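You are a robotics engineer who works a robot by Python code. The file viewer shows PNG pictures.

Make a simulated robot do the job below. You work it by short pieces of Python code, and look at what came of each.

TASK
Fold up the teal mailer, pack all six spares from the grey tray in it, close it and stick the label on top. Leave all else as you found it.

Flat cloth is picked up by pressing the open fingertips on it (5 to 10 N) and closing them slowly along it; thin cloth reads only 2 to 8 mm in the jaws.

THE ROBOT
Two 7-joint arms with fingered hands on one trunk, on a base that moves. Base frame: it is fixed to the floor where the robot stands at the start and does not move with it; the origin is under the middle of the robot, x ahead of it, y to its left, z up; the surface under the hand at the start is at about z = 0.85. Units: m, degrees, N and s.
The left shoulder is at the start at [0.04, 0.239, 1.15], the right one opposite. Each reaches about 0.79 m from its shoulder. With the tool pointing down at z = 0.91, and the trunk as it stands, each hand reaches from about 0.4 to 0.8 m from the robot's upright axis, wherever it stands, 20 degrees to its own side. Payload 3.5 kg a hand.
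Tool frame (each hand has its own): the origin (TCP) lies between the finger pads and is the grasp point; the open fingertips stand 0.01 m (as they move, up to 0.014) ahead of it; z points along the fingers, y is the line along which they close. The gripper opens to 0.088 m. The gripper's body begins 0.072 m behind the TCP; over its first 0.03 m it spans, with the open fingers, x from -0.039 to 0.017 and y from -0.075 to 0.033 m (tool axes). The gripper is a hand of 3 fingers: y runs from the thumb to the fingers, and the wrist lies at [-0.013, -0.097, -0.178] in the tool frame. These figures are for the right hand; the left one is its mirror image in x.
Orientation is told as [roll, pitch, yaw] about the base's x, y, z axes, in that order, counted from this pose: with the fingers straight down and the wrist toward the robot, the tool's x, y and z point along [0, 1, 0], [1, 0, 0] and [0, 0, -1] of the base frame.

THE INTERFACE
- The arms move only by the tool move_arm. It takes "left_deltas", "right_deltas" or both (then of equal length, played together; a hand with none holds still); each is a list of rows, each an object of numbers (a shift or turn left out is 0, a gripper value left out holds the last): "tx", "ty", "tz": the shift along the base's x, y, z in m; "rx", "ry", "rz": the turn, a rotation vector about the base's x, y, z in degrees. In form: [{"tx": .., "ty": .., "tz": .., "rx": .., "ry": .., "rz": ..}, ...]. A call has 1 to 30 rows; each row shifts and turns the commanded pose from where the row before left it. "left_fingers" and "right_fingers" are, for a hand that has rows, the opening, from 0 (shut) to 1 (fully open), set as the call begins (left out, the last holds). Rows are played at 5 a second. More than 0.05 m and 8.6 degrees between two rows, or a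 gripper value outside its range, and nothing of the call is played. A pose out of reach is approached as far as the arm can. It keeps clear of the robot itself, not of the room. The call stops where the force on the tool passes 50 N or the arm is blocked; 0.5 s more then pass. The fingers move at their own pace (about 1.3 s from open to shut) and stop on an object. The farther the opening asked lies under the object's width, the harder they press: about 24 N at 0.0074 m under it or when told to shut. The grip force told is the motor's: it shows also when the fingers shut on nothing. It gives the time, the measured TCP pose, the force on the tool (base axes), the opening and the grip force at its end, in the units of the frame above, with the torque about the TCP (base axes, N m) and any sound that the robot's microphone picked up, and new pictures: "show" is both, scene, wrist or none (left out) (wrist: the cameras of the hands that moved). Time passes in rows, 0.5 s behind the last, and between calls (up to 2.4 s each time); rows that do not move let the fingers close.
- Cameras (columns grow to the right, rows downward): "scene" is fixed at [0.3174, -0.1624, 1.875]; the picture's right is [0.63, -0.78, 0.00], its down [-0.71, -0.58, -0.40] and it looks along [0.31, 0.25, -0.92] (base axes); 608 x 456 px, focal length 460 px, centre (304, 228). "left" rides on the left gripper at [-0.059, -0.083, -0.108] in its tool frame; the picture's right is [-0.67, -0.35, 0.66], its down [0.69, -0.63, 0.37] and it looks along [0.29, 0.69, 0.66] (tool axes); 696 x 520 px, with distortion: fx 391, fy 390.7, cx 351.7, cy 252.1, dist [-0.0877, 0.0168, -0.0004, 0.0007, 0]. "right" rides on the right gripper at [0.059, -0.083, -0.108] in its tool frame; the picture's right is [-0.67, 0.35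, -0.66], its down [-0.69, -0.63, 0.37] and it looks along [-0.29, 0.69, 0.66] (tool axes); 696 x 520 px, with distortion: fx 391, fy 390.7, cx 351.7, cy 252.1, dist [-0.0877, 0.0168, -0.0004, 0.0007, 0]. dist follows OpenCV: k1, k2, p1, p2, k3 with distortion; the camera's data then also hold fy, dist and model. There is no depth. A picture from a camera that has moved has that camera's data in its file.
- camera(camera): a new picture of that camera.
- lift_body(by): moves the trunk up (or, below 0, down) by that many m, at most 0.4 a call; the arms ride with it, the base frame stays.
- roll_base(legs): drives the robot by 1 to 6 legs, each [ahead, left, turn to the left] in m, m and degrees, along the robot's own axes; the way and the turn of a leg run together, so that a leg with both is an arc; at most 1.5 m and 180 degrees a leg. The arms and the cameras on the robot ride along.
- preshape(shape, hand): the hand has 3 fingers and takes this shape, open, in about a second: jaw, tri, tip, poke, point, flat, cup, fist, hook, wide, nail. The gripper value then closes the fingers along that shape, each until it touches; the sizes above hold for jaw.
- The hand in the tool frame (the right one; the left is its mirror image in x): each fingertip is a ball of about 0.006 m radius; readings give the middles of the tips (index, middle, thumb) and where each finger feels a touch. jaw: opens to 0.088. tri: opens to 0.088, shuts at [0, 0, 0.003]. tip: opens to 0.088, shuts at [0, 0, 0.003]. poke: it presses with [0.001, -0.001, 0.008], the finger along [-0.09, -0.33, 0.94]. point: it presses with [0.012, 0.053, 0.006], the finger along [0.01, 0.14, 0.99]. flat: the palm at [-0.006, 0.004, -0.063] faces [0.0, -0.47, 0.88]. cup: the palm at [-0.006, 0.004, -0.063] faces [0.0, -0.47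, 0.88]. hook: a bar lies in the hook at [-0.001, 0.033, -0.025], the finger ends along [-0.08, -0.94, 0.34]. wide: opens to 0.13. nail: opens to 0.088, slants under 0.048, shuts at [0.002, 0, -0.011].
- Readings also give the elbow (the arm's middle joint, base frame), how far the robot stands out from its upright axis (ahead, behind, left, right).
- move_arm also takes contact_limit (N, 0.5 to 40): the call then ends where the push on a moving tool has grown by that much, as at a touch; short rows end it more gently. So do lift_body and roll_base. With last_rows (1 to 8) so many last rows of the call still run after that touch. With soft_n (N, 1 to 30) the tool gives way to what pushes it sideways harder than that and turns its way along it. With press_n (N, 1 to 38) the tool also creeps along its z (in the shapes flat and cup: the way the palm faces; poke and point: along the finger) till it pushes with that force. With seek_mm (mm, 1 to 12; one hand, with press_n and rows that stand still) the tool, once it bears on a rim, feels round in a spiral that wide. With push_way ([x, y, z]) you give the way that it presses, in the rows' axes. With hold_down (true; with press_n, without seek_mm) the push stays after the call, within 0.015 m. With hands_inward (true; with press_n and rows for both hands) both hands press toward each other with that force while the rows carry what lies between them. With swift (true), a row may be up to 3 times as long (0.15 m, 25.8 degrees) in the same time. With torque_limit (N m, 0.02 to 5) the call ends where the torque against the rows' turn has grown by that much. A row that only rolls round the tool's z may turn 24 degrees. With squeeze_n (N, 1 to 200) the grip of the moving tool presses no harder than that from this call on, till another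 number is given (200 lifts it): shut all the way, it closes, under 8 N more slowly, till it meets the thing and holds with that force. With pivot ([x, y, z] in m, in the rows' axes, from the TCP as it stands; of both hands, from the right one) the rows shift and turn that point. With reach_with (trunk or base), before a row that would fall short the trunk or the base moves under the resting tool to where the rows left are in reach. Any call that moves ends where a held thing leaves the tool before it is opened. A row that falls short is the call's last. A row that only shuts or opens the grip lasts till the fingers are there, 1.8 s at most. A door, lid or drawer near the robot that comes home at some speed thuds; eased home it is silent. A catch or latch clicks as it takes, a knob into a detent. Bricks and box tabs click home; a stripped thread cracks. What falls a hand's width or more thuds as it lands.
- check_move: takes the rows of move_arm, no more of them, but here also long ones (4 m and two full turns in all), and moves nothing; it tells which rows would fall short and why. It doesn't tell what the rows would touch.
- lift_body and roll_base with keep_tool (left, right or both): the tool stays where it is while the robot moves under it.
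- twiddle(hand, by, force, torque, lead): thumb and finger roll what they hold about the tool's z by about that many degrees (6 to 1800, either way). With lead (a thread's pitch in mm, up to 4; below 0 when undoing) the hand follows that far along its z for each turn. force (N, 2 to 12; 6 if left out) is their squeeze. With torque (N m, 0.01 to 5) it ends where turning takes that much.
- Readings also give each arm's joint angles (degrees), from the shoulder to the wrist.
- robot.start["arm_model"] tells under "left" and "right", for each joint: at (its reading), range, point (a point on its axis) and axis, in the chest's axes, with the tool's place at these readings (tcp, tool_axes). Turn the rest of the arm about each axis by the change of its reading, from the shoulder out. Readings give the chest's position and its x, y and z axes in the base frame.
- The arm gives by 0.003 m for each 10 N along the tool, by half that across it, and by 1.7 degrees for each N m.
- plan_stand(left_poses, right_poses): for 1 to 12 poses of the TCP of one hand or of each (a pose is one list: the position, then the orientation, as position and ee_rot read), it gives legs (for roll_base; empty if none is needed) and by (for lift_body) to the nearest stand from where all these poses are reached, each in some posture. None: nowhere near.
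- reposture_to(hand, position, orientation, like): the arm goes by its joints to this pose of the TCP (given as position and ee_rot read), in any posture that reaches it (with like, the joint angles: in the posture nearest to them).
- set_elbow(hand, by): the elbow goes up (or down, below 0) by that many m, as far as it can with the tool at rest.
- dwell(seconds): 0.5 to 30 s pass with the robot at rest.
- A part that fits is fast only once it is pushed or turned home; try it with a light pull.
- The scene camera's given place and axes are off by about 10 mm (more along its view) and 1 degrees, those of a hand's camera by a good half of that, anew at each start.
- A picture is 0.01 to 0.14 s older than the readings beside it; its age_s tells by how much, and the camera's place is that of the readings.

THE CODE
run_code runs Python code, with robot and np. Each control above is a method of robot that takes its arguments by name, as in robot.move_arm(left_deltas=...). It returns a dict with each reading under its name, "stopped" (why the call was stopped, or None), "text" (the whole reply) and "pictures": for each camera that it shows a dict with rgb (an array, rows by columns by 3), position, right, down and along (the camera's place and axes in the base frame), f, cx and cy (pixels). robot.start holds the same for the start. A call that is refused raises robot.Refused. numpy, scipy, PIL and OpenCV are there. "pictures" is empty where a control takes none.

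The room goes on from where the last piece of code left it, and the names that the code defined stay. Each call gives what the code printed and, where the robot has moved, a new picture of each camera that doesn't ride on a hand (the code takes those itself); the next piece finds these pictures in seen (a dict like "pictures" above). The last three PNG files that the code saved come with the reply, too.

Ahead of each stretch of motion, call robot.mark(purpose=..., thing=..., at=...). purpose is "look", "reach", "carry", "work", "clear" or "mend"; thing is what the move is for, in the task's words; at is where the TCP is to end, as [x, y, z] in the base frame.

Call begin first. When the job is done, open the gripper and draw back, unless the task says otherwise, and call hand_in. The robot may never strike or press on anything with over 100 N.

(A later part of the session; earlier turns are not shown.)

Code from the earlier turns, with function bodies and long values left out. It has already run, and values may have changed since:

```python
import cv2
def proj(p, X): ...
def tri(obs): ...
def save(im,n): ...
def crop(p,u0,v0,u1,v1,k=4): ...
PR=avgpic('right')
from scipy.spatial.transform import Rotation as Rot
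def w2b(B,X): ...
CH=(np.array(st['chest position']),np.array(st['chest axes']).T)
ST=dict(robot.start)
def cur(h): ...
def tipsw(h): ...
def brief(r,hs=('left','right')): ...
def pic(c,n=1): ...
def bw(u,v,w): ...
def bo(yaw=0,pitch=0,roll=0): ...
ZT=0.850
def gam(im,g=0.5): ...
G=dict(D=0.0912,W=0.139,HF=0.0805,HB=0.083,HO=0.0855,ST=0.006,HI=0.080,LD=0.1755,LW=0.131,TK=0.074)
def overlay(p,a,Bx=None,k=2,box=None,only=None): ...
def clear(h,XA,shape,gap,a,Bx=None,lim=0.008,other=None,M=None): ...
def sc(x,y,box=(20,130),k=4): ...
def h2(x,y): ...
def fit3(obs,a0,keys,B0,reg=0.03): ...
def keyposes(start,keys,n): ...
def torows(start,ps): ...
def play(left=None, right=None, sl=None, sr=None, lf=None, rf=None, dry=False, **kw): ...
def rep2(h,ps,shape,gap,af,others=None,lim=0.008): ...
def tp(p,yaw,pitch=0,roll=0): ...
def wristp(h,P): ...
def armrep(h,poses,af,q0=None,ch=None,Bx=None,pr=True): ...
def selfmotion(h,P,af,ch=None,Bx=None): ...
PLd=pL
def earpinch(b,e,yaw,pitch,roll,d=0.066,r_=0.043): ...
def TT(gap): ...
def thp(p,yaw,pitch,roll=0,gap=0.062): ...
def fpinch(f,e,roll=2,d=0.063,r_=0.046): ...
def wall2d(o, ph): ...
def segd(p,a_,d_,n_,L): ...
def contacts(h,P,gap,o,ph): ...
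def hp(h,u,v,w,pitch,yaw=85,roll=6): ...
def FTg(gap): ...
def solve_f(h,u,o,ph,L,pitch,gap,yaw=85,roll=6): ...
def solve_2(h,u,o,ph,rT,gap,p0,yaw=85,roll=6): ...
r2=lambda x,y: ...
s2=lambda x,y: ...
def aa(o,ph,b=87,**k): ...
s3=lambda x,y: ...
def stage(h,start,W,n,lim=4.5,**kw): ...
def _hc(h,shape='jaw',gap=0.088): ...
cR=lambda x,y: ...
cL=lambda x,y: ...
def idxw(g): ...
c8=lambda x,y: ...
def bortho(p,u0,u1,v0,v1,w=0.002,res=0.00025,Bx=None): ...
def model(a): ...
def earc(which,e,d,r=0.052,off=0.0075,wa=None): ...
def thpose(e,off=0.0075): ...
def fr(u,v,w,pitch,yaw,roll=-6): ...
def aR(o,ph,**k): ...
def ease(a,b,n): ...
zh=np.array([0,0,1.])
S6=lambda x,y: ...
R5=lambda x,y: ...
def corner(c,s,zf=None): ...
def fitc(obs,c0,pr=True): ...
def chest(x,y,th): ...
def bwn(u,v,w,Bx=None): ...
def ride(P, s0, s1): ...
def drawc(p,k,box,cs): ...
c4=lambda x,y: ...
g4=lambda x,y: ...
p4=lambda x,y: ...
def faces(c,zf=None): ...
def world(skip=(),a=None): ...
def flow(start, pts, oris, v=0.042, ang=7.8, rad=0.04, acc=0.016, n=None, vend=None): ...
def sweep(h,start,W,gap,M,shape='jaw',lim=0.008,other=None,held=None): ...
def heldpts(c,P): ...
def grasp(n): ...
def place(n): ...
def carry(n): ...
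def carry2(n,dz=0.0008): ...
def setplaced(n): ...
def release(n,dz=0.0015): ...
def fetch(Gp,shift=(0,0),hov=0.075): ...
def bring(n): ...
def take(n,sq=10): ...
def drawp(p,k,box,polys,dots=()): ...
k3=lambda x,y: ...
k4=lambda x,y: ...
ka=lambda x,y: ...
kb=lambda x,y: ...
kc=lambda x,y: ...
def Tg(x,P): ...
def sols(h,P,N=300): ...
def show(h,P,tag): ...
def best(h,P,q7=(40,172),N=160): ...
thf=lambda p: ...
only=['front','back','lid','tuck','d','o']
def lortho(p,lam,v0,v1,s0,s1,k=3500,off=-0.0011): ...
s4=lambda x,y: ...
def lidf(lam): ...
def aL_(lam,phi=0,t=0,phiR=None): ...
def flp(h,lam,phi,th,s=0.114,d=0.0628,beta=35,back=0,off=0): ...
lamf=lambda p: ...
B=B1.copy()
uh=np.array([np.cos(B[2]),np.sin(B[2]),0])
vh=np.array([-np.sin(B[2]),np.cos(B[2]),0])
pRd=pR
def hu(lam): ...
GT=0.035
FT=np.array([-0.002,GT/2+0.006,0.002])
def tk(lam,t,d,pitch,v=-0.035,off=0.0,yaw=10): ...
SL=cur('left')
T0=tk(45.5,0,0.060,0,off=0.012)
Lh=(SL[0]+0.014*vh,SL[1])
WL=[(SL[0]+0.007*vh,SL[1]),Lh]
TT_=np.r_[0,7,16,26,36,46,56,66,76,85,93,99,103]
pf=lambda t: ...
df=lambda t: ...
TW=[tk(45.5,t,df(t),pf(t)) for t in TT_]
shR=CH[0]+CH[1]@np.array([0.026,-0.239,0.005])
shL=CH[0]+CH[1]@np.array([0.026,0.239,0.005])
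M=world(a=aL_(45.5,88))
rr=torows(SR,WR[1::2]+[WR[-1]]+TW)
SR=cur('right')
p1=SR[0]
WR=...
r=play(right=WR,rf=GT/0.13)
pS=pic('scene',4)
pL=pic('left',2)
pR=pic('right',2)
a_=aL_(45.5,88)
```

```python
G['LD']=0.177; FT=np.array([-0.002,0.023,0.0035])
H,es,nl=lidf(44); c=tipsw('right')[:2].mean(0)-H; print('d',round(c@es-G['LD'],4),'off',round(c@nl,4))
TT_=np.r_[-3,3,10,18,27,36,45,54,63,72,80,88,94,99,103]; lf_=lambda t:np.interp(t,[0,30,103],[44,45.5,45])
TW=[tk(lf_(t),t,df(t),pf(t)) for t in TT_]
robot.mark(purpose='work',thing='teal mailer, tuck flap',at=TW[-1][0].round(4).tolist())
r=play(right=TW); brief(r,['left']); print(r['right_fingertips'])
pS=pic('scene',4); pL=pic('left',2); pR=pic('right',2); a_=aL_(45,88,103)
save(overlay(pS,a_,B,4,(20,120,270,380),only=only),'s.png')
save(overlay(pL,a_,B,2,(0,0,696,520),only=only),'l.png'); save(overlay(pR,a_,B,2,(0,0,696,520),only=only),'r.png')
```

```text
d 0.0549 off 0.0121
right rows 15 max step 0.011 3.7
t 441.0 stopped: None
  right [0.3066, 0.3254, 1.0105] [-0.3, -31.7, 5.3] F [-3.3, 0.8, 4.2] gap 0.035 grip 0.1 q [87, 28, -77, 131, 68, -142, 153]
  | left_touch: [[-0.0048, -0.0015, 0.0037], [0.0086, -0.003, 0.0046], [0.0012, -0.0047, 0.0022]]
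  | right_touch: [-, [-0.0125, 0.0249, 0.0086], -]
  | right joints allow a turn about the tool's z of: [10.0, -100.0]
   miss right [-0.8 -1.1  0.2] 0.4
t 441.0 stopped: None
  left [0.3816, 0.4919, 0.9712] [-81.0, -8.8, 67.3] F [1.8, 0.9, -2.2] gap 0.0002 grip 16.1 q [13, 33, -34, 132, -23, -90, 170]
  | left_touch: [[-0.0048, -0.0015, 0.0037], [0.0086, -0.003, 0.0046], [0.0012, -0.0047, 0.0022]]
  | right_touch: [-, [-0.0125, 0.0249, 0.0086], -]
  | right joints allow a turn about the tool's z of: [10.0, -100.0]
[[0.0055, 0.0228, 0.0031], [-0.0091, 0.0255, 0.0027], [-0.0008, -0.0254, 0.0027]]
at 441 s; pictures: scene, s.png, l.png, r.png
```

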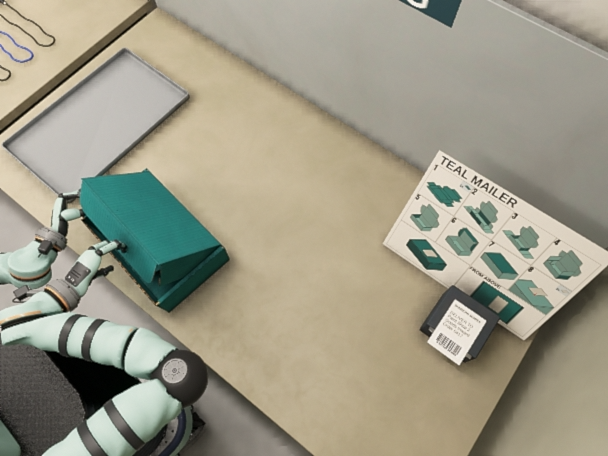

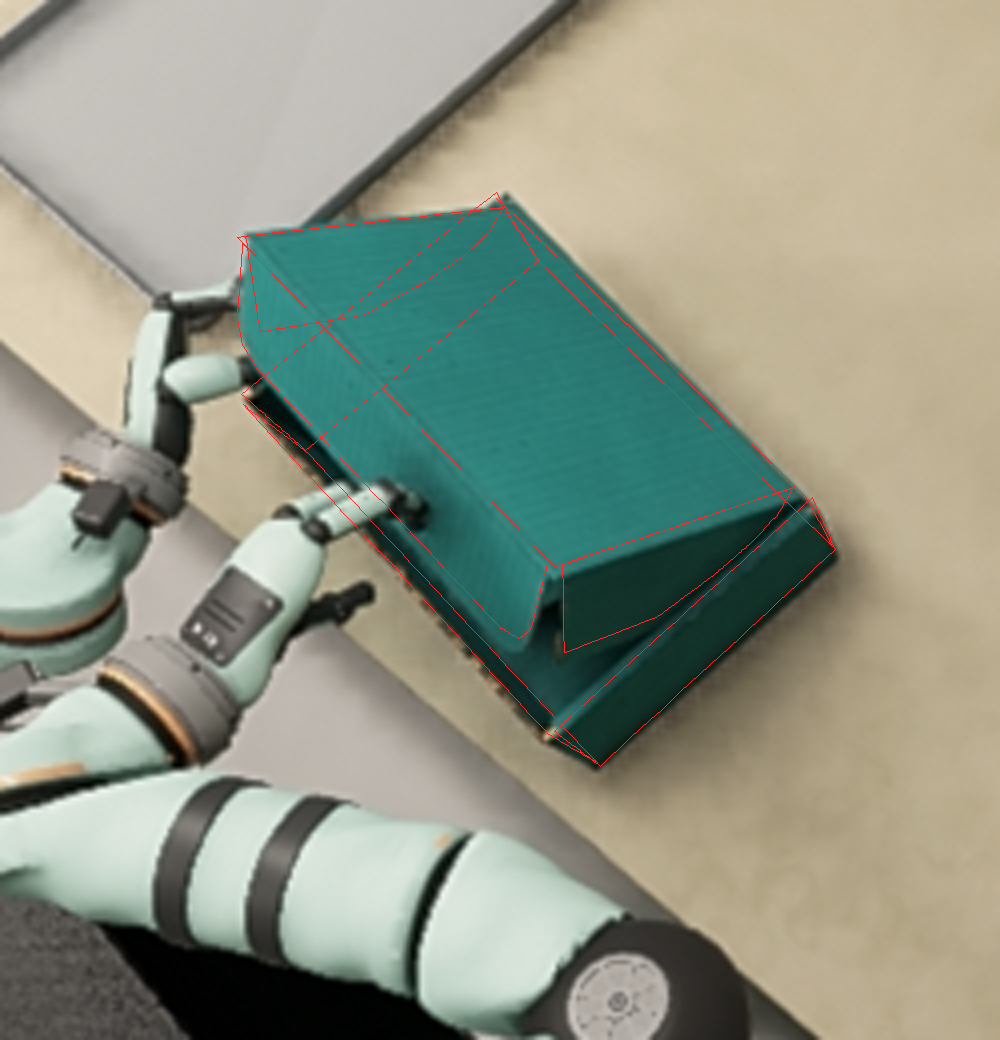

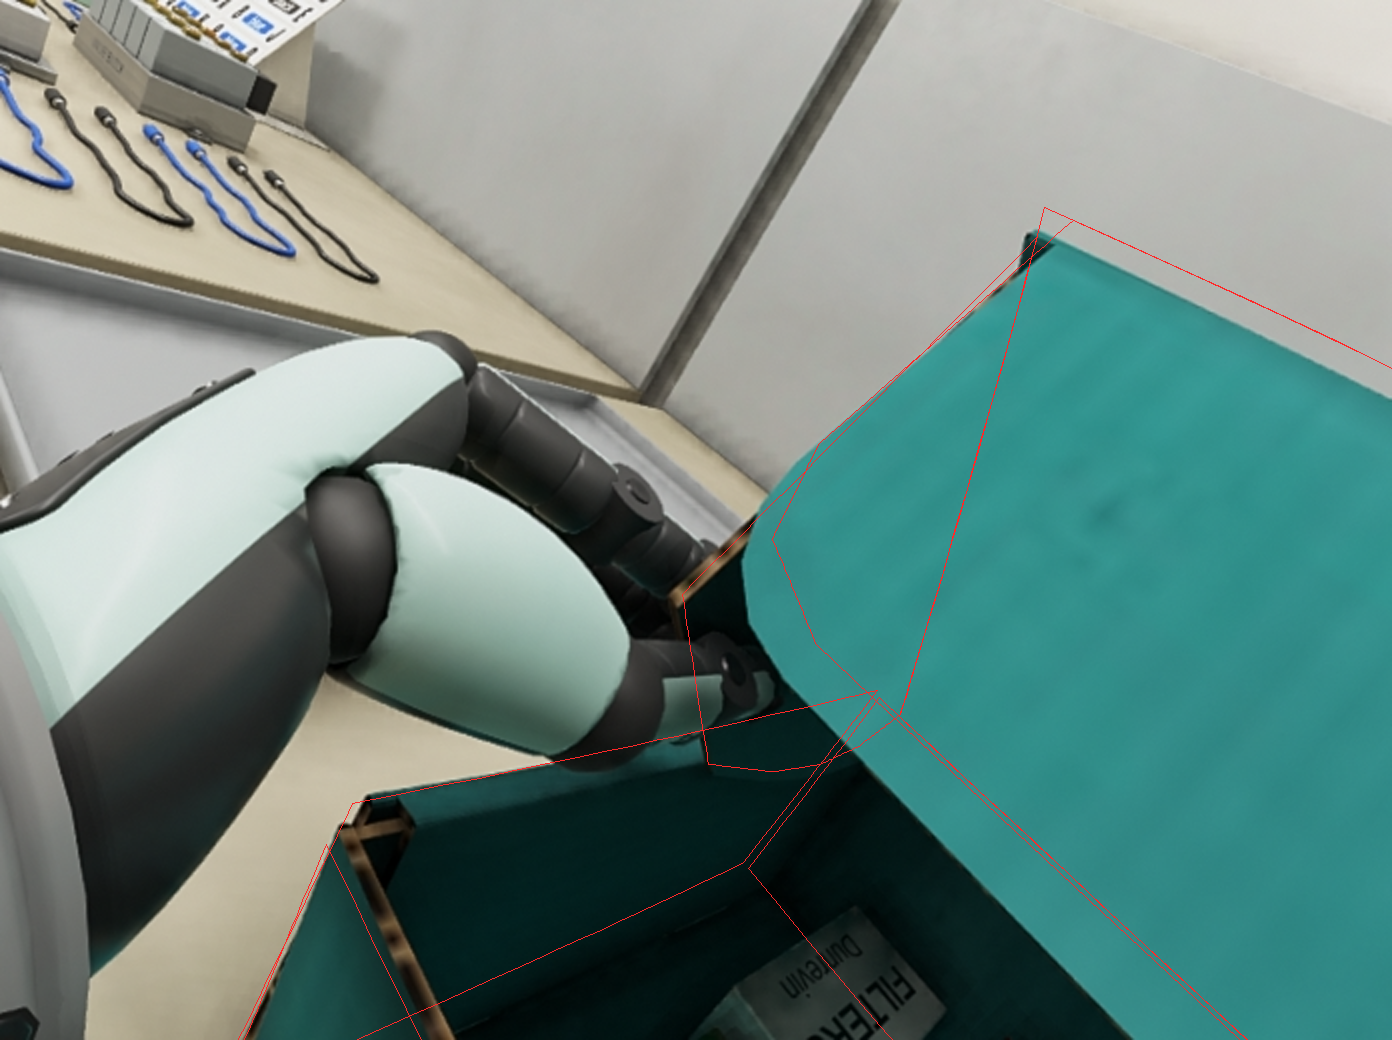

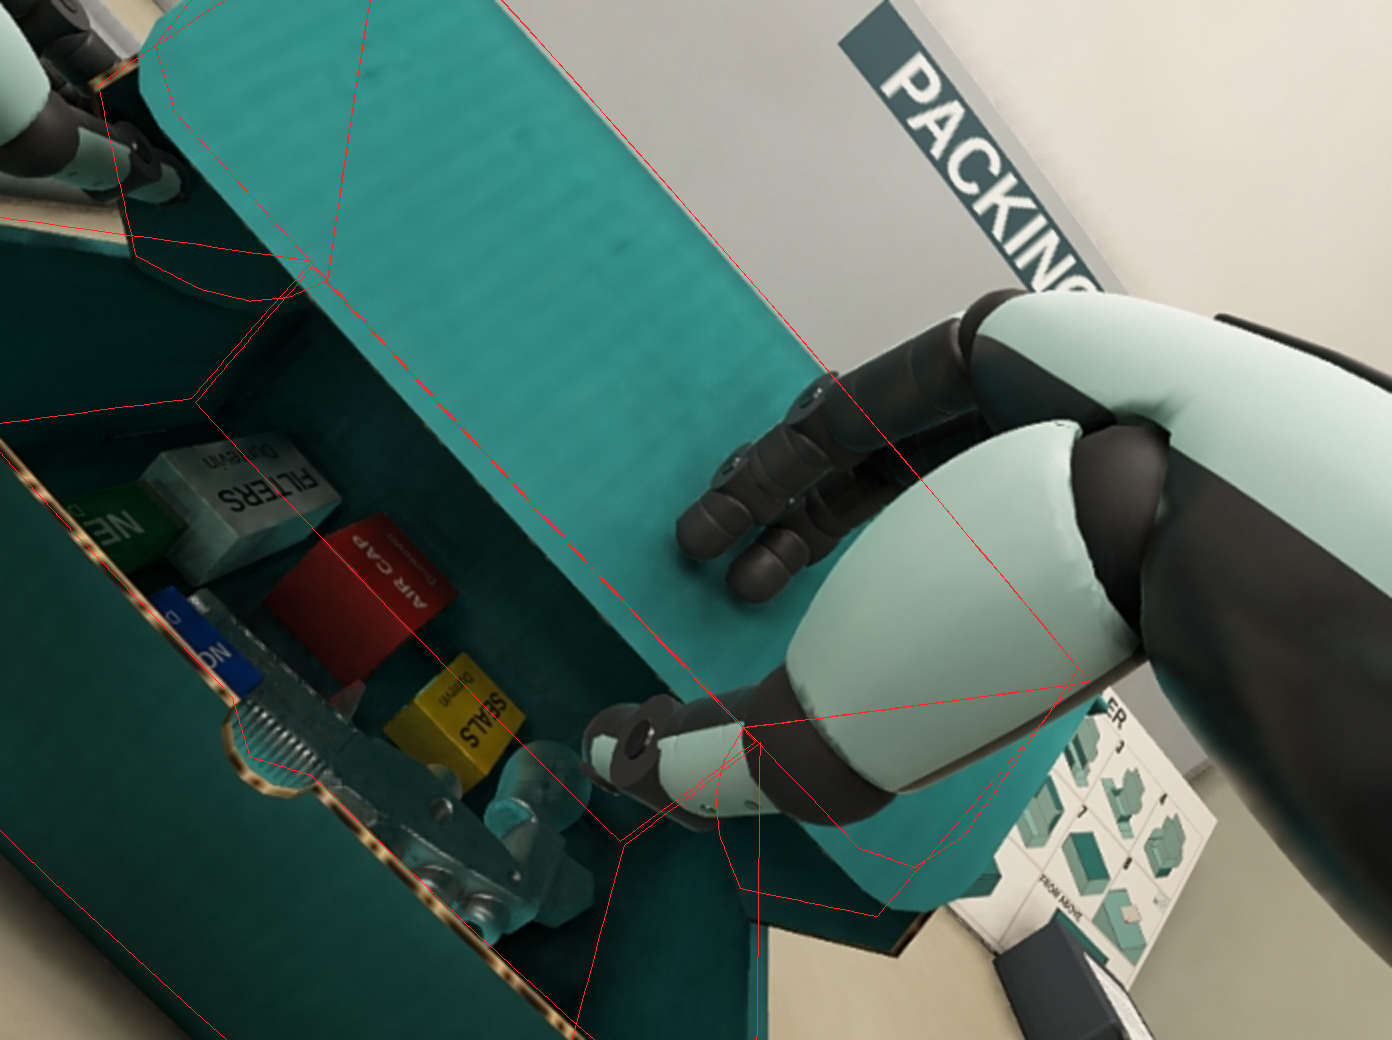

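```python
s5=lambda x,y:sc(x,y,(20,120),4)
for nm,o in (('tuck L end',[(pL,*h2(750,625)),(pR,*h2(140,95))]),('lid TL',[(pL,*h2(1030,233)),(pS,*s5(246,234))]),('tuck R end',[(pR,*h2(885,905)),(pS,*s5(503,648))]),('dL',[(pL,*h2(676,600)),(pR,*h2(95,87))]),
             ('front TL',[(pL,*h2(343,828)),(pS,*s5(246,400))])):
    X,res=tri(o); print(nm,(w2b(B,X)-[0,0,ZT]).round(4),np.round(res,4))
obs=[(pS,'front',5,s5(246,400)),(pS,'front',1,s5(545,739)),(pS,'oR',1,s5(555,735)),(pS,'oR',2,s5(818,500)),(pS,'oR',3,s5(838,552)),(pS,'oR',0,s5(597,767)),(pS,'oL',2,s5(503,196)),
     (pS,'lid',2,s5(246,234)),(pS,'lid',1,s5(561,577)),(pS,'lid',0,s5(800,494)),(pS,'dR',5,s5(562,660)),(pL,'lid',2,h2(1030,233)),(pL,'dL',5,h2(676,600)),(pL,'front',5,h2(343,828)),(pR,'dL',5,h2(95,87)),(pR,'dR',5,h2(897,955)),
     (pL,'tuck',5,h2(750,625)),(pR,'tuck',5,h2(140,95))]
G['TK']=0.076
a1,B1=fit3(obs[:-2],aL_(46,88,98),['f','b','l','dL','dR'],B)
X,A=cur('right'); print('touch',w2b(B1,X+A@np.array(ST['right_touch'][1]))-[0,0,ZT])
Mb=model(a1); print('crease',(Mb['lid'][1]-[0,0,ZT]).round(4),'hinge',(Mb['lid'][0]-[0,0,ZT]).round(4),'front top',(Mb['front'][1]-[0,0,ZT]).round(4))
```

```text
tuck L end [-0.073   0.1138  0.1439] [0.0005 0.0005]
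lid TL [-0.031   0.1311  0.2072] [0.0005 0.0005]
tuck R end [-0.0807 -0.1149  0.1461] [0.0009 0.0009]
dL [-0.0614  0.1321  0.1329] [0.0003 0.0003]
front TL [-0.0927  0.1402  0.0818] [0.0005 0.0005]
[0.4026 0.3534] -6.3 {'f': 85.5, 'b': 90.9, 'l': 45.3, 't': 98, 'efL': 90, 'efR': 90, 'ebL': 90, 'ebR': 90, 'oL': 90, 'oR': 90, 'sL': 90, 'sR': 90, 'iL': 90, 'iR': 90, 'dL': 85.5, 'dR': 82.5} res [0.2 0.4 0.8 0.8 0.5 0.1 1.4 0.9 2.6 0.6 2.3 1.6 0.3 1.2 0.5 1.6]
touch [-0.06469497 -0.04551346  0.16632305]
crease [-0.0379 -0.13    0.2082] hinge [ 0.0899 -0.13    0.0857] front top [-0.0975 -0.139   0.0815]
at 441 s; pictures: none, as the robot has not moved
```

```python
B=B1.copy(); uh=np.array([np.cos(B[2]),np.sin(B[2]),0]); vh=np.array([-np.sin(B[2]),np.cos(B[2]),0]); G['TK']=0.075
GL=0.022; TH=np.array([0,-(GL/2+0.0065),0.003])
def ltop(lam,s=0.088,v=0.03,off=0,yaw=-42):
    H,es,nl=lidf(lam); A=bo(yaw,0,0); return (H+s*es+(0.0071+off)*nl+v*vh-A@TH,A)
SL=cur('left'); SR=cur('right'); L0=ltop(46.2,off=0.004)
p=SL[0]
WL=[(p+1e-4*zh,SL[1])]+flow(SL,[p-0.028*uh-0.009*zh+0.004*vh,bw(-0.045,0.185,0.125),bw(0.02,0.2,0.165),bw(0.055,0.13,0.225),L0[0]+0.03*zh+0.005*uh,L0[0]],[(0.14,SL[1]),(0.85,L0[1])],rad=[0.012,0.025,0.04,0.04,0.015],v=0.035,ang=8.3)
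print([round(float(np.linalg.norm(wristp('left',P)-shL)),3) for P in WL])
M=world(a=aL_(46.2,87,101)); sweep('left',SL,WL,GL,M,lim=0.014,other=('right',SR,'wide',GT))
play(left=WL,dry=True)
H,es,nl=lidf(46.2); ct=np.array(ST['right_fingertips'][1]); c=SR[0]+SR[1]@ct-H; sR,nR,vR=c@es,c@nl,c@vh; print(sR,nR,vR)
def rtk(lam,dp,extra=0):
    H,es,nl=lidf(lam); A=Rot.from_rotvec(vh*np.radians(dp)).as_matrix()@SR[1]; return (H+(sR-extra)*es+nR*nl+vR*vh-A@ct,A)
for lam in(55,63,68,71,73):
    PR_=rtk(lam,-(lam-46.2)*0.5); PL_=ltop(lam); M=world(a=aL_(lam,87,101))
    print(lam,'tip',(model(aL_(lam,87,101))['tuck'][3]-[0,0,ZT]).round(4),clear('right',PR_,'wide',GT,None,lim=0.01,other=('left',PL_,'jaw',GL),M=M),clear('left',PL_,'jaw',GL,None,lim=0.008,M=M))
print(robot.check_move(right_deltas=torows(SR,[rtk(l,-(l-46.2)*0.5) for l in(50,55,60,65,71)]))['text'][:300])
```

```text
[0.312, 0.304, 0.294, 0.293, 0.294, 0.301, 0.311, 0.323, 0.336, 0.348, 0.361, 0.375, 0.39, 0.405, 0.42, 0.434, 0.449, 0.463, 0.478, 0.479, 0.474, 0.472]
  rows 22 {'thm/tuck': (13, 1), 'mtip/dL': (13, 1), 'thm/dL': (7, 1), 'itip/dL': (11, 1), 'ttip/dL': (2, 3), 'ttip/lid': (5, 22)}
left rows 22 max step 0.028 8.0
every row is in reach
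left fingertips at the last pose, as now bent (base frame): [[0.448, 0.36, 1.005], [0.459, 0.37, 1.004], [0.445, 0.371, 1.006]]
0.17359812795539004 -0.04712347745596902 -0.0426714233915743
55 tip [-0.0855 -0.105   0.1187] {'itip/tuck': 4, 'mtip/tuck': 0, 'mid/tuck': 5} {'ttip/lid': 1}
63 tip [-0.0884 -0.105   0.094 ] {'itip/tuck': 4, 'mtip/tuck': 0, 'mid/tuck': 4} {'ttip/lid': 1}
68 tip [-0.0884 -0.105   0.0784] {'itip/tuck': 4, 'mtip/tuck': 1, 'mid/tuck': 4} {'ttip/lid': 1}
71 tip [-0.0878 -0.105   0.069 ] {'itip/front': 8, 'mtip/front': 9, 'itip/tuck': 4, 'mtip/tuck': 1, 'mid/tuck': 3} {'ttip/lid': 1}
73 tip [-0.0871 -0.105   0.0629] {'itip/front': 2, 'mtip/front': 3, 'itip/tuck': 4, 'mtip/tuck': 1, 'mid/tuck': 3} {'ttip/lid': 1}
every row is in reach
right fingertips at the last pose, as now bent (base frame): [[0.306, 0.336, 0.944], [0.308, 0.321, 0.946], [0.272, 0.326, 0.911]]
at 441 s; pictures: scene
```

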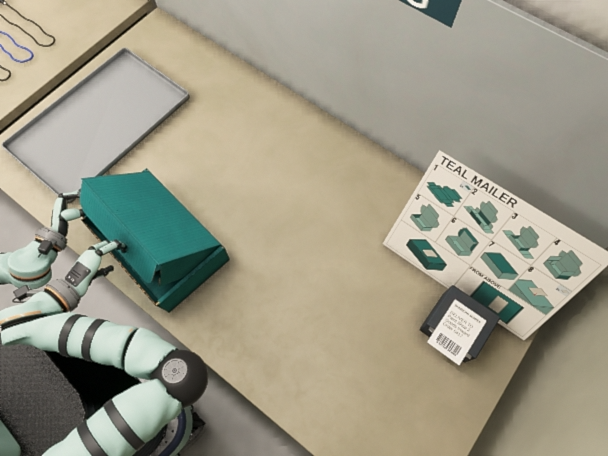

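```python
WL=[(p+1e-4*zh,SL[1])]+flow(SL,[p-0.036*uh-0.011*zh+0.003*vh,bw(-0.052,0.185,0.122),bw(0.02,0.2,0.165),bw(0.055,0.13,0.225),L0[0]+0.03*zh+0.005*uh,L0[0]],[(0.15,SL[1]),(0.85,L0[1])],rad=[0.012,0.025,0.04,0.04,0.015],v=0.035,ang=8.3)
sweep('left',SL,WL,GL,world(a=aL_(46.2,87,101)),lim=0.012,other=('right',SR,'wide',GT))
robot.mark(purpose='reach',thing='teal mailer, lid',at=L0[0].round(4).tolist())
r=play(left=WL,lf=GL/0.088); brief(r,['right']); print(r['left_fingertips'])
pS=pic('scene',4); pL=pic('left',2); pR=pic('right',2); a_=aL_(46.2,87,101)
save(overlay(pS,a_,B,4,(20,120,270,380),only=only),'s.png')
save(overlay(pL,a_,B,2,(0,0,696,520),only=only),'l.png'); save(overlay(pR,a_,B,2,(0,0,696,520),only=only),'r.png')
```

```text
rows 22 {'thm/dL': (7, 1), 'itip/dL': (11, 1), 'ttip/dL': (8, 1), 'ttip/lid': (5, 22)}
left rows 22 max step 0.029 8.1
t 446.9 stopped: None
  left [0.4513, 0.3654, 1.0085] [0.0, 0.2, -48.4] F [0.3, -1.1, 1.5] gap 0.0212 grip 0.0 q [90, 57, -71, 97, 101, -64, 36]
  | left_touch: [-, -, [-0.0024, -0.0208, 0.0101]]
  | right_touch: [-, [-0.0135, 0.0243, 0.0093], -]
  | left joints allow a turn about the tool's z of: [90.0, -130.0]
   miss left [-0.2 -1.   1.1] 0.2
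t 446.9 stopped: None
  right [0.3054, 0.3254, 1.011] [-0.3, -31.7, 5.1] F [-2.4, 0.4, 1.8] gap 0.0345 grip 0.0 q [87, 28, -77, 132, 68, -143, 153]
  | left_touch: [-, -, [-0.0024, -0.0208, 0.0101]]
  | right_touch: [-, [-0.0135, 0.0243, 0.0093], -]
  | left joints allow a turn about the tool's z of: [90.0, -130.0]
[[-0.0051, 0.0173, 0.0033], [0.0091, 0.0165, 0.0046], [0.0009, -0.0189, 0.003]]
at 447 s; pictures: scene, s.png, l.png, r.png
```

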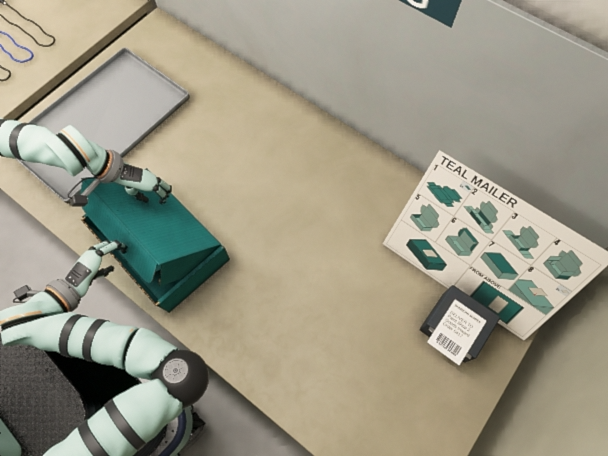

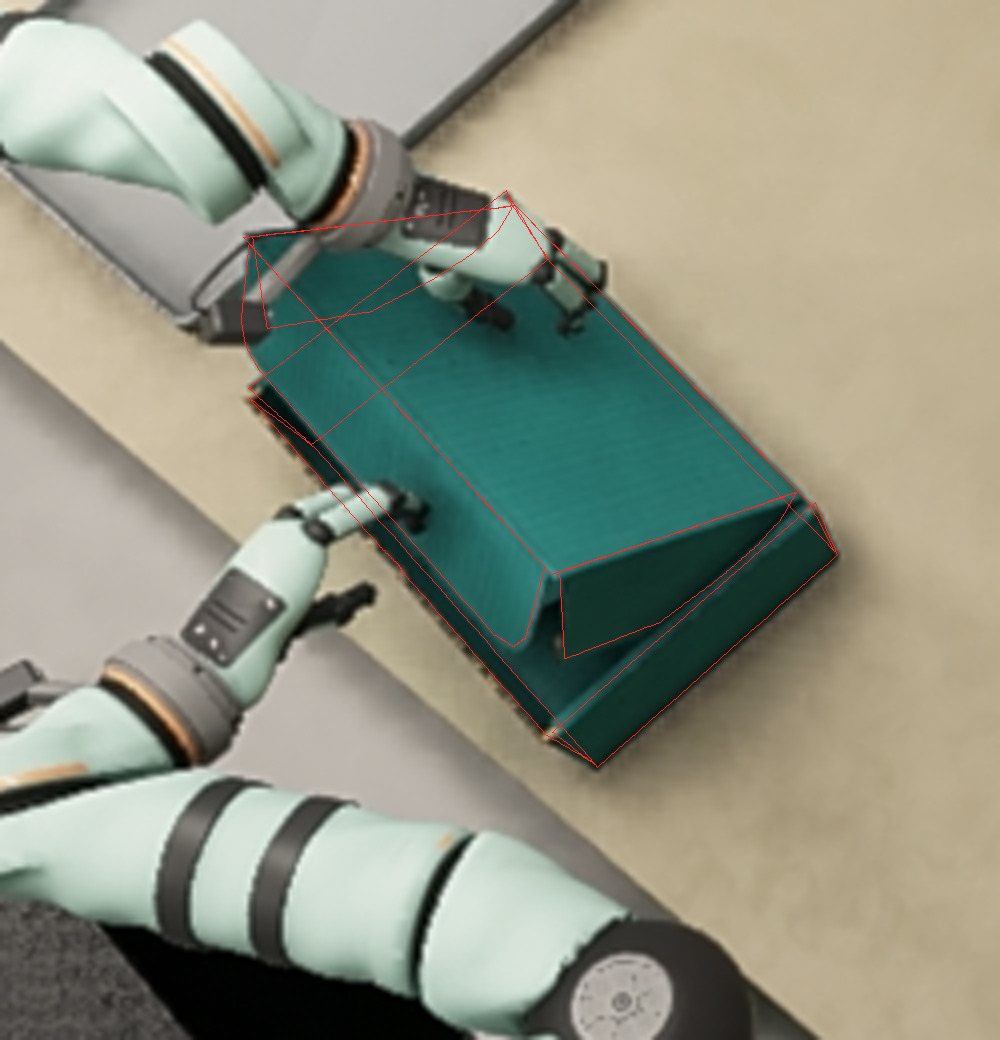

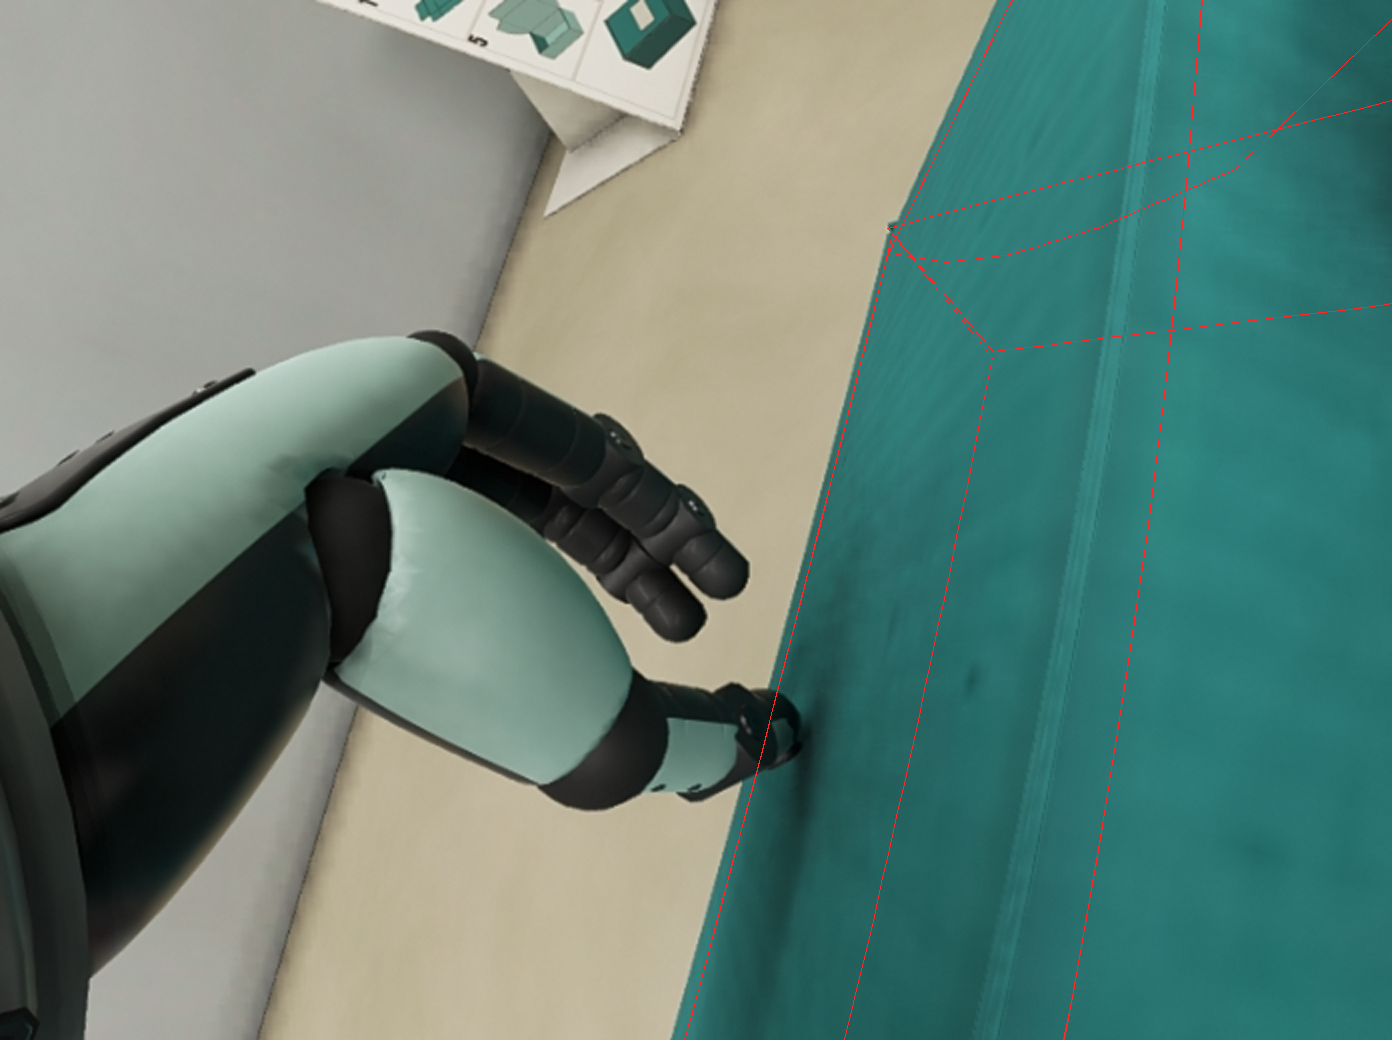

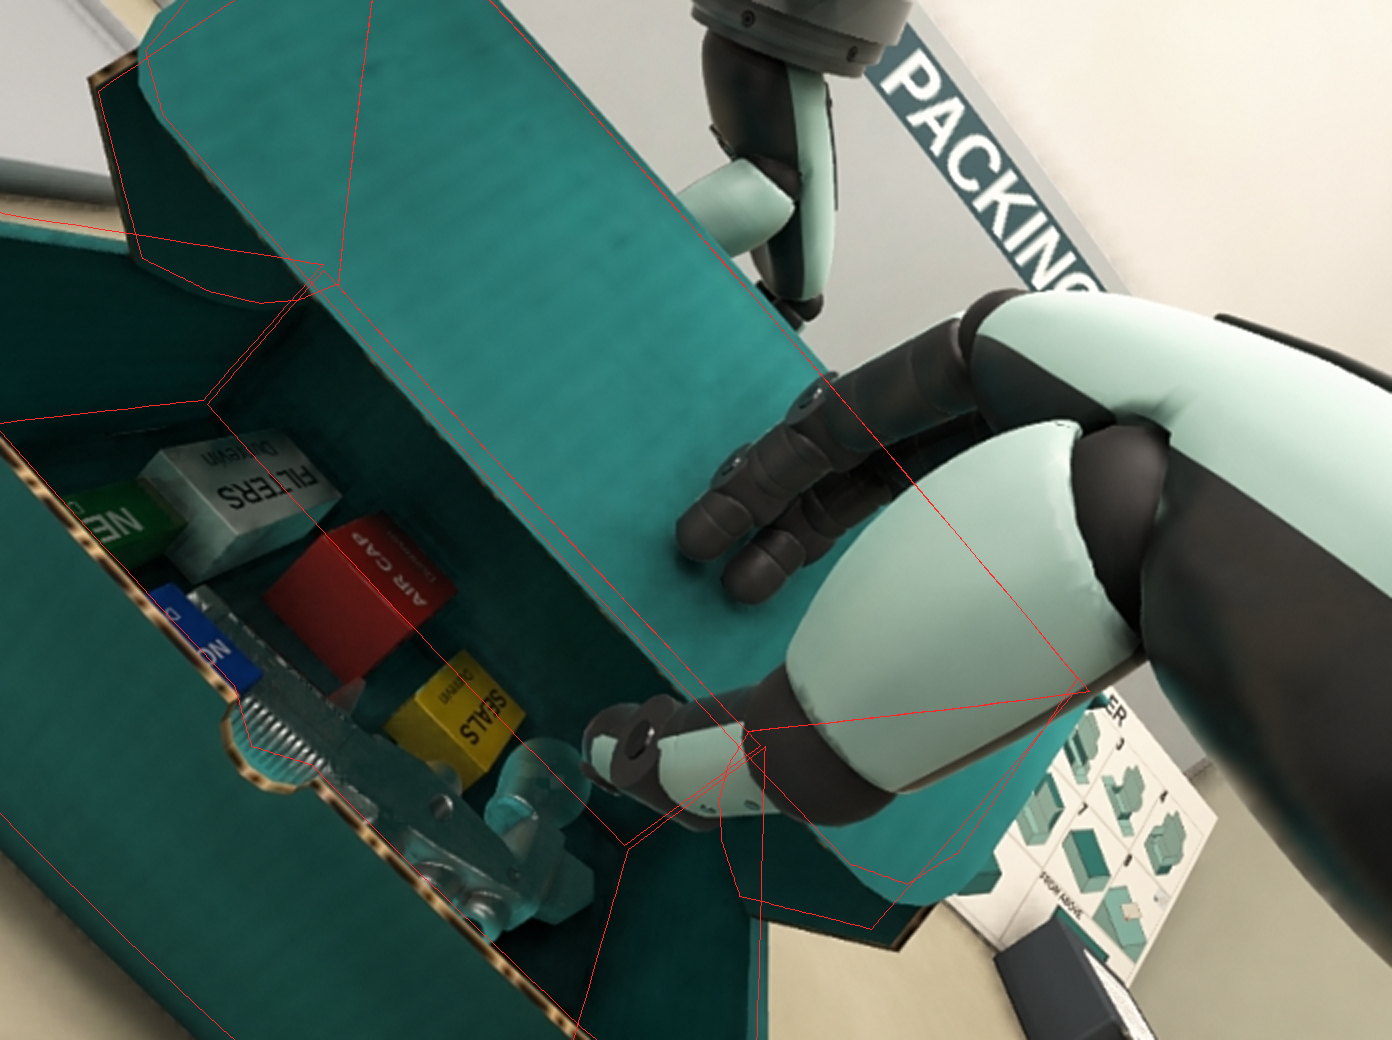

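```python
SL=cur('left'); SR=cur('right'); H,es,nl=lidf(45.8)
ctR=np.array(ST['right_fingertips'][1]); c=SR[0]+SR[1]@ctR-H; sR,nR,vR=c@es,c@nl,c@vh
ctL=np.array(ST['left_fingertips'][2]); c=SL[0]+SL[1]@ctL-H; sL,nL,vL=c@es,c@nl,c@vh; print(sR,nR,'|',sL,nL)
def rtk(lam,extra=0):
    H,es,nl=lidf(lam); A=Rot.from_rotvec(vh*np.radians(-(lam-45.8)*0.5)).as_matrix()@SR[1]; return (H+(sR-extra)*es+nR*nl+vR*vh-A@ctR,A)
def ltp(lam,deep=0):
    H,es,nl=lidf(lam); return (H+sL*es+(nL-deep)*nl+vL*vh-SL[1]@ctL,SL[1])
LM=np.r_[48,51,55,59,63,66,69,71]
WLl=[ltp(l,0.002*min(1,(l-45.8)/5)) for l in LM]; WRl=[rtk(l,0.001) for l in LM]
robot.mark(purpose='work',thing='teal mailer, lid and tuck flap',at=WLl[-1][0].round(4).tolist())
r=play(left=WLl,right=WRl,contact_limit=12)
pS=pic('scene',4); pL=pic('left',2); pR=pic('right',2); a_=aL_(71,87,101)
save(overlay(pS,a_,B,4,(20,120,270,380),only=only),'s.png')
save(cv2.resize(gam(pL['rgb'],0.8),None,fx=1.5,fy=1.5,interpolation=cv2.INTER_CUBIC),'l.png'); save(cv2.resize(gam(pR['rgb'],0.8),None,fx=2,fy=2,interpolation=cv2.INTER_CUBIC),'r.png')
```

```text
0.1740972645040001 -0.050496969892127354 | 0.08924610003075584 0.010945193163174858
left rows 8 max step 0.006 0.0
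right rows 8 max step 0.013 2.0
t 450.7 stopped: None
  left [0.426, 0.3675, 0.977] [-0.1, 0.2, -48.4] F [-0.5, -0.3, 3.0] gap 0.0205 grip 0.1 q [86, 59, -72, 104, 94, -62, 41]
  right [0.2854, 0.3272, 0.9298] [-3.8, -44.1, 7.4] F [-3.1, 1.1, 1.2] gap 0.0344 grip 0.1 q [68, 21, -90, 126, 32, -144, 147]
  | left_touch: [-, -, [-0.0032, -0.0203, 0.0099]]
  | right_touch: [-, [-0.0133, 0.0288, 0.0068], -]
  | left joints allow a turn about the tool's z of: [100.0, -130.0]
  | right joints allow a turn about the tool's z of: [60.0, -160.0]
   miss left [-0.3 -0.7  1.1] 0.1
   miss right [-2.7 -0.1  0.3] 0.2
at 451 s; pictures: scene, s.png, l.png, r.png
```

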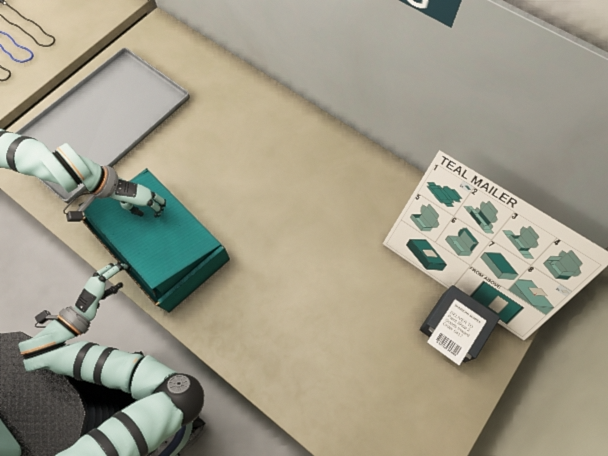

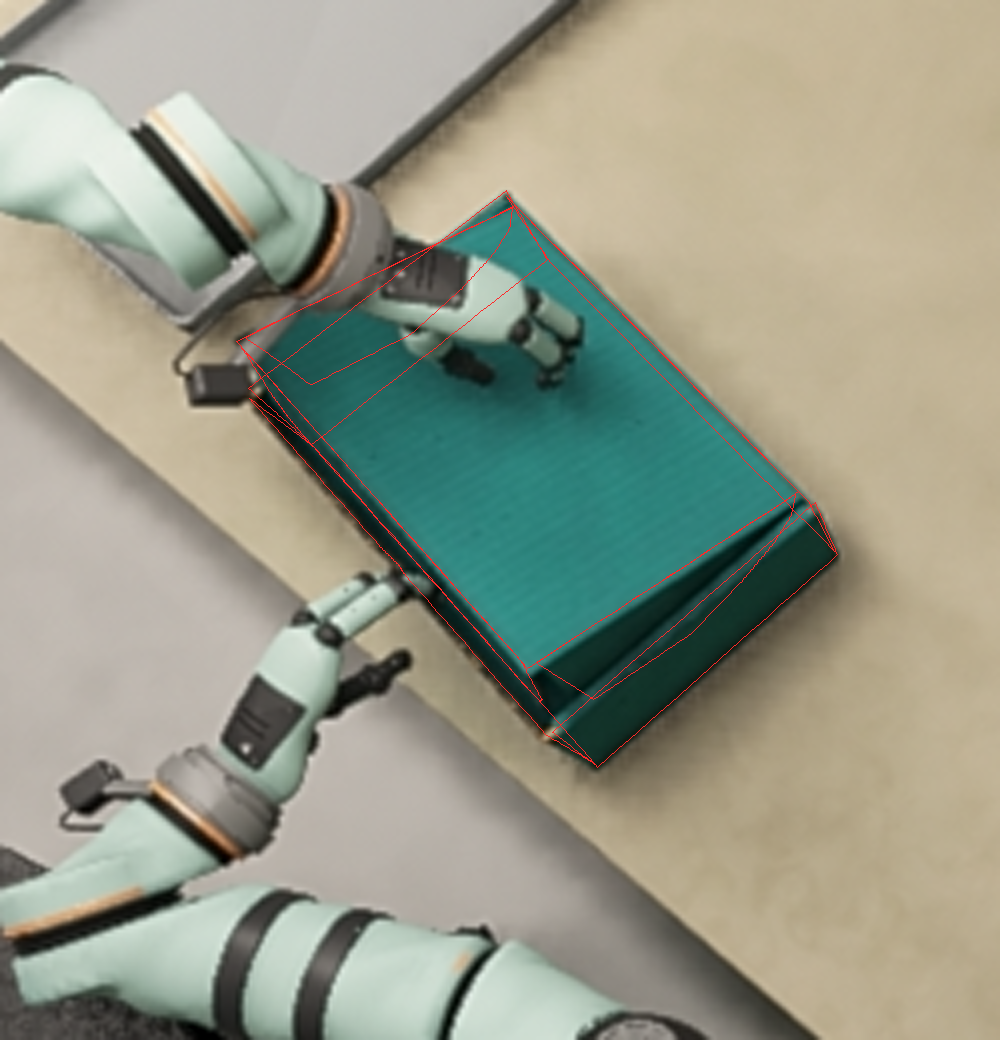

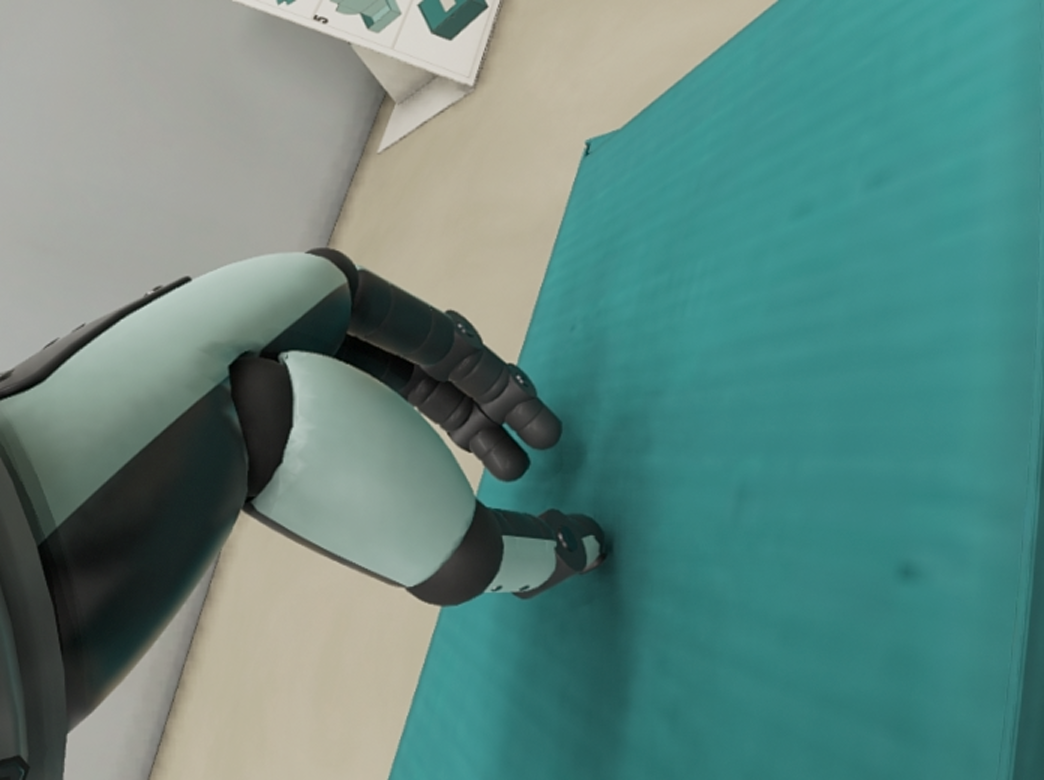

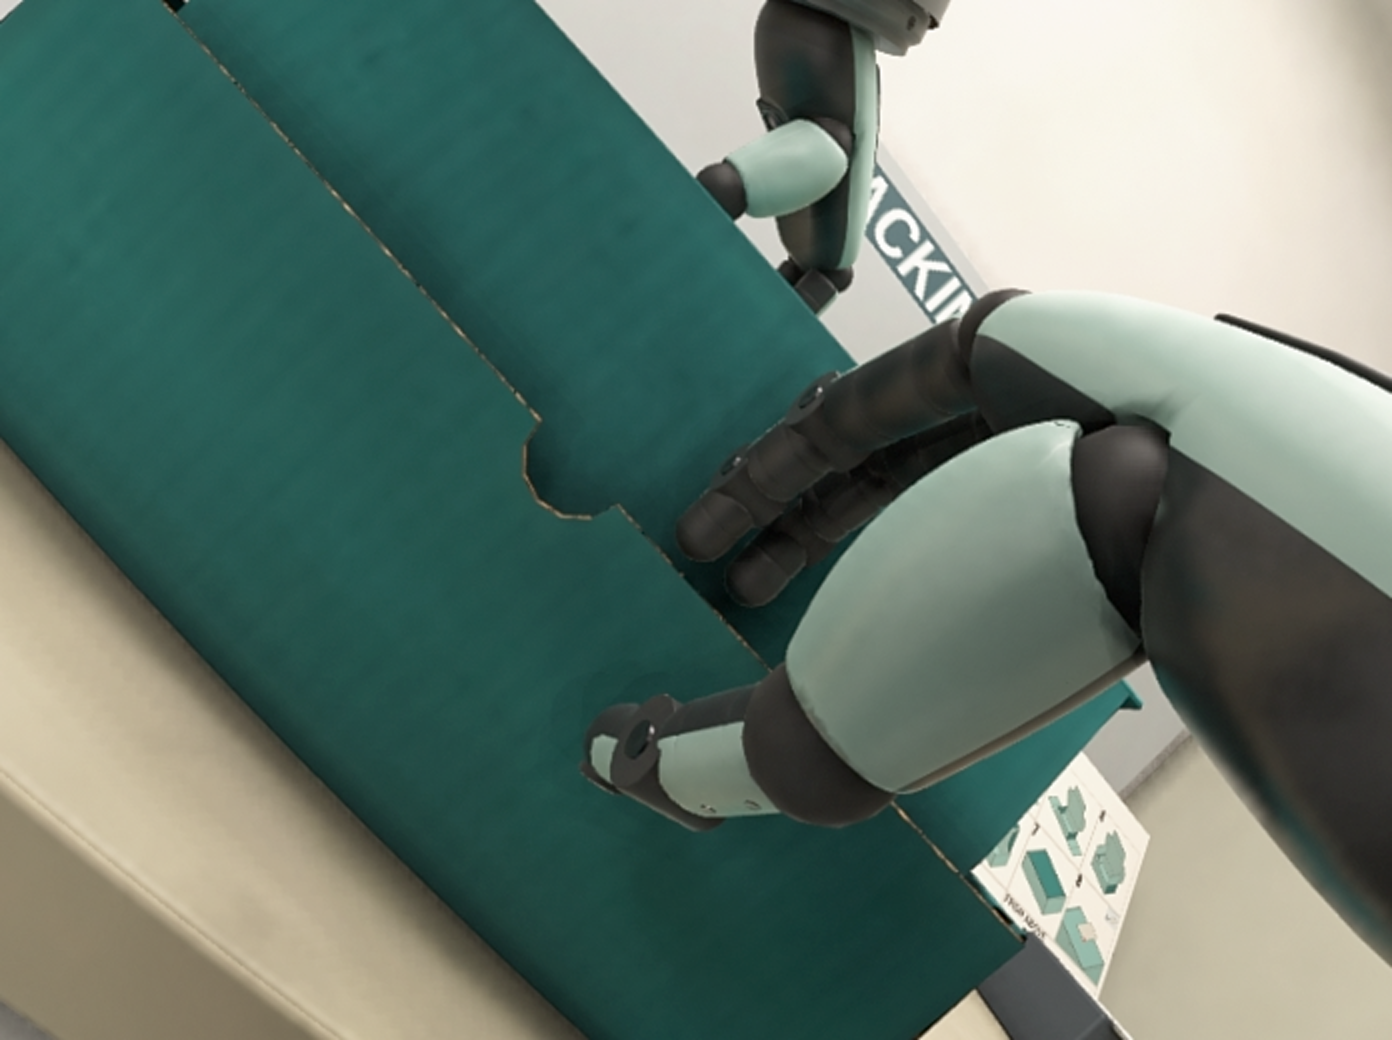

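```python
pS10=pic('scene',10); save(crop(pS10,405,265,515,375,9),'s.png')
lab=np.array([0.63,-0.30,0.94]); L_=[]
for k,v in list(globals().items()):
    if isinstance(v,dict) and 'rgb' in v and 'position' in v and v['rgb'].shape[1]==696:
        d=lab-v['position']; z=d@v['along']; uv=proj(v,lab[None])[0]
        if z>0 and np.linalg.norm(d)<1.6*z and 20<uv[0]<676 and 20<uv[1]<500: L_.append((round(float(np.linalg.norm(d)),2),k,v['position'].round(2),uv.round(),'raw' in v))
for x in sorted(L_,key=lambda x:x[0]): print(x)
```

```text
(0.49, 'P0_right', array([0.39, 0.07, 1.15]), array([532., 412.]), False)
(0.49, 'PR', array([0.39, 0.07, 1.15]), array([532., 412.]), False)
(0.73, 'pRd', array([0.24, 0.31, 1.03]), array([440., 136.]), True)
(0.74, 'PLd', array([0.24, 0.31, 1.07]), array([204.,  67.]), True)
(0.8, 'pL1', array([0.56, 0.5 , 1.  ]), array([563., 492.]), True)
at 451 s; pictures: s.png
```

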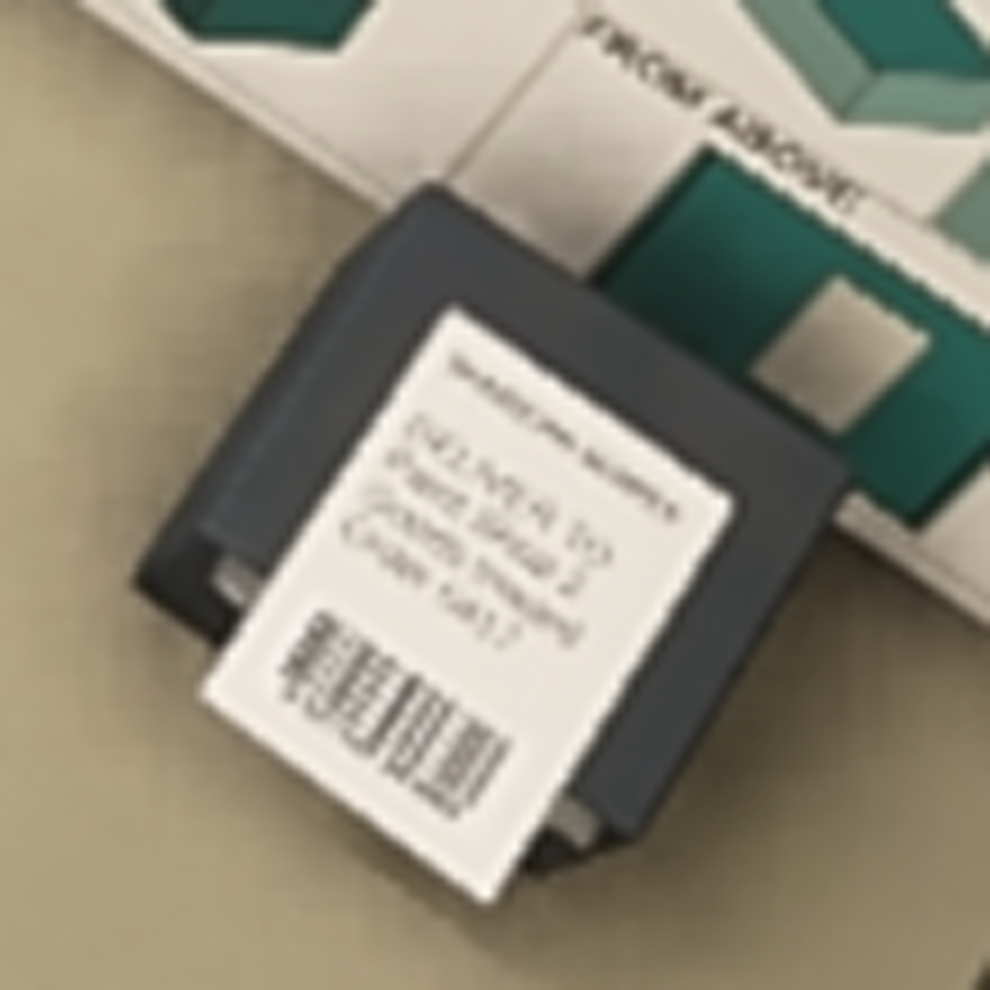

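```python
save(crop(PR,470,340,620,490,7),'a.png'); save(crop(pRd,370,90,490,200,8),'b.png'); save(crop(PLd,150,10,270,130,8),'c.png')
print(PR['position'],P0_right['position'])
```

```text
[0.3852 0.0703 1.1478] [0.3852 0.0703 1.1478]
at 451 s; pictures: a.png, b.png, c.png
```

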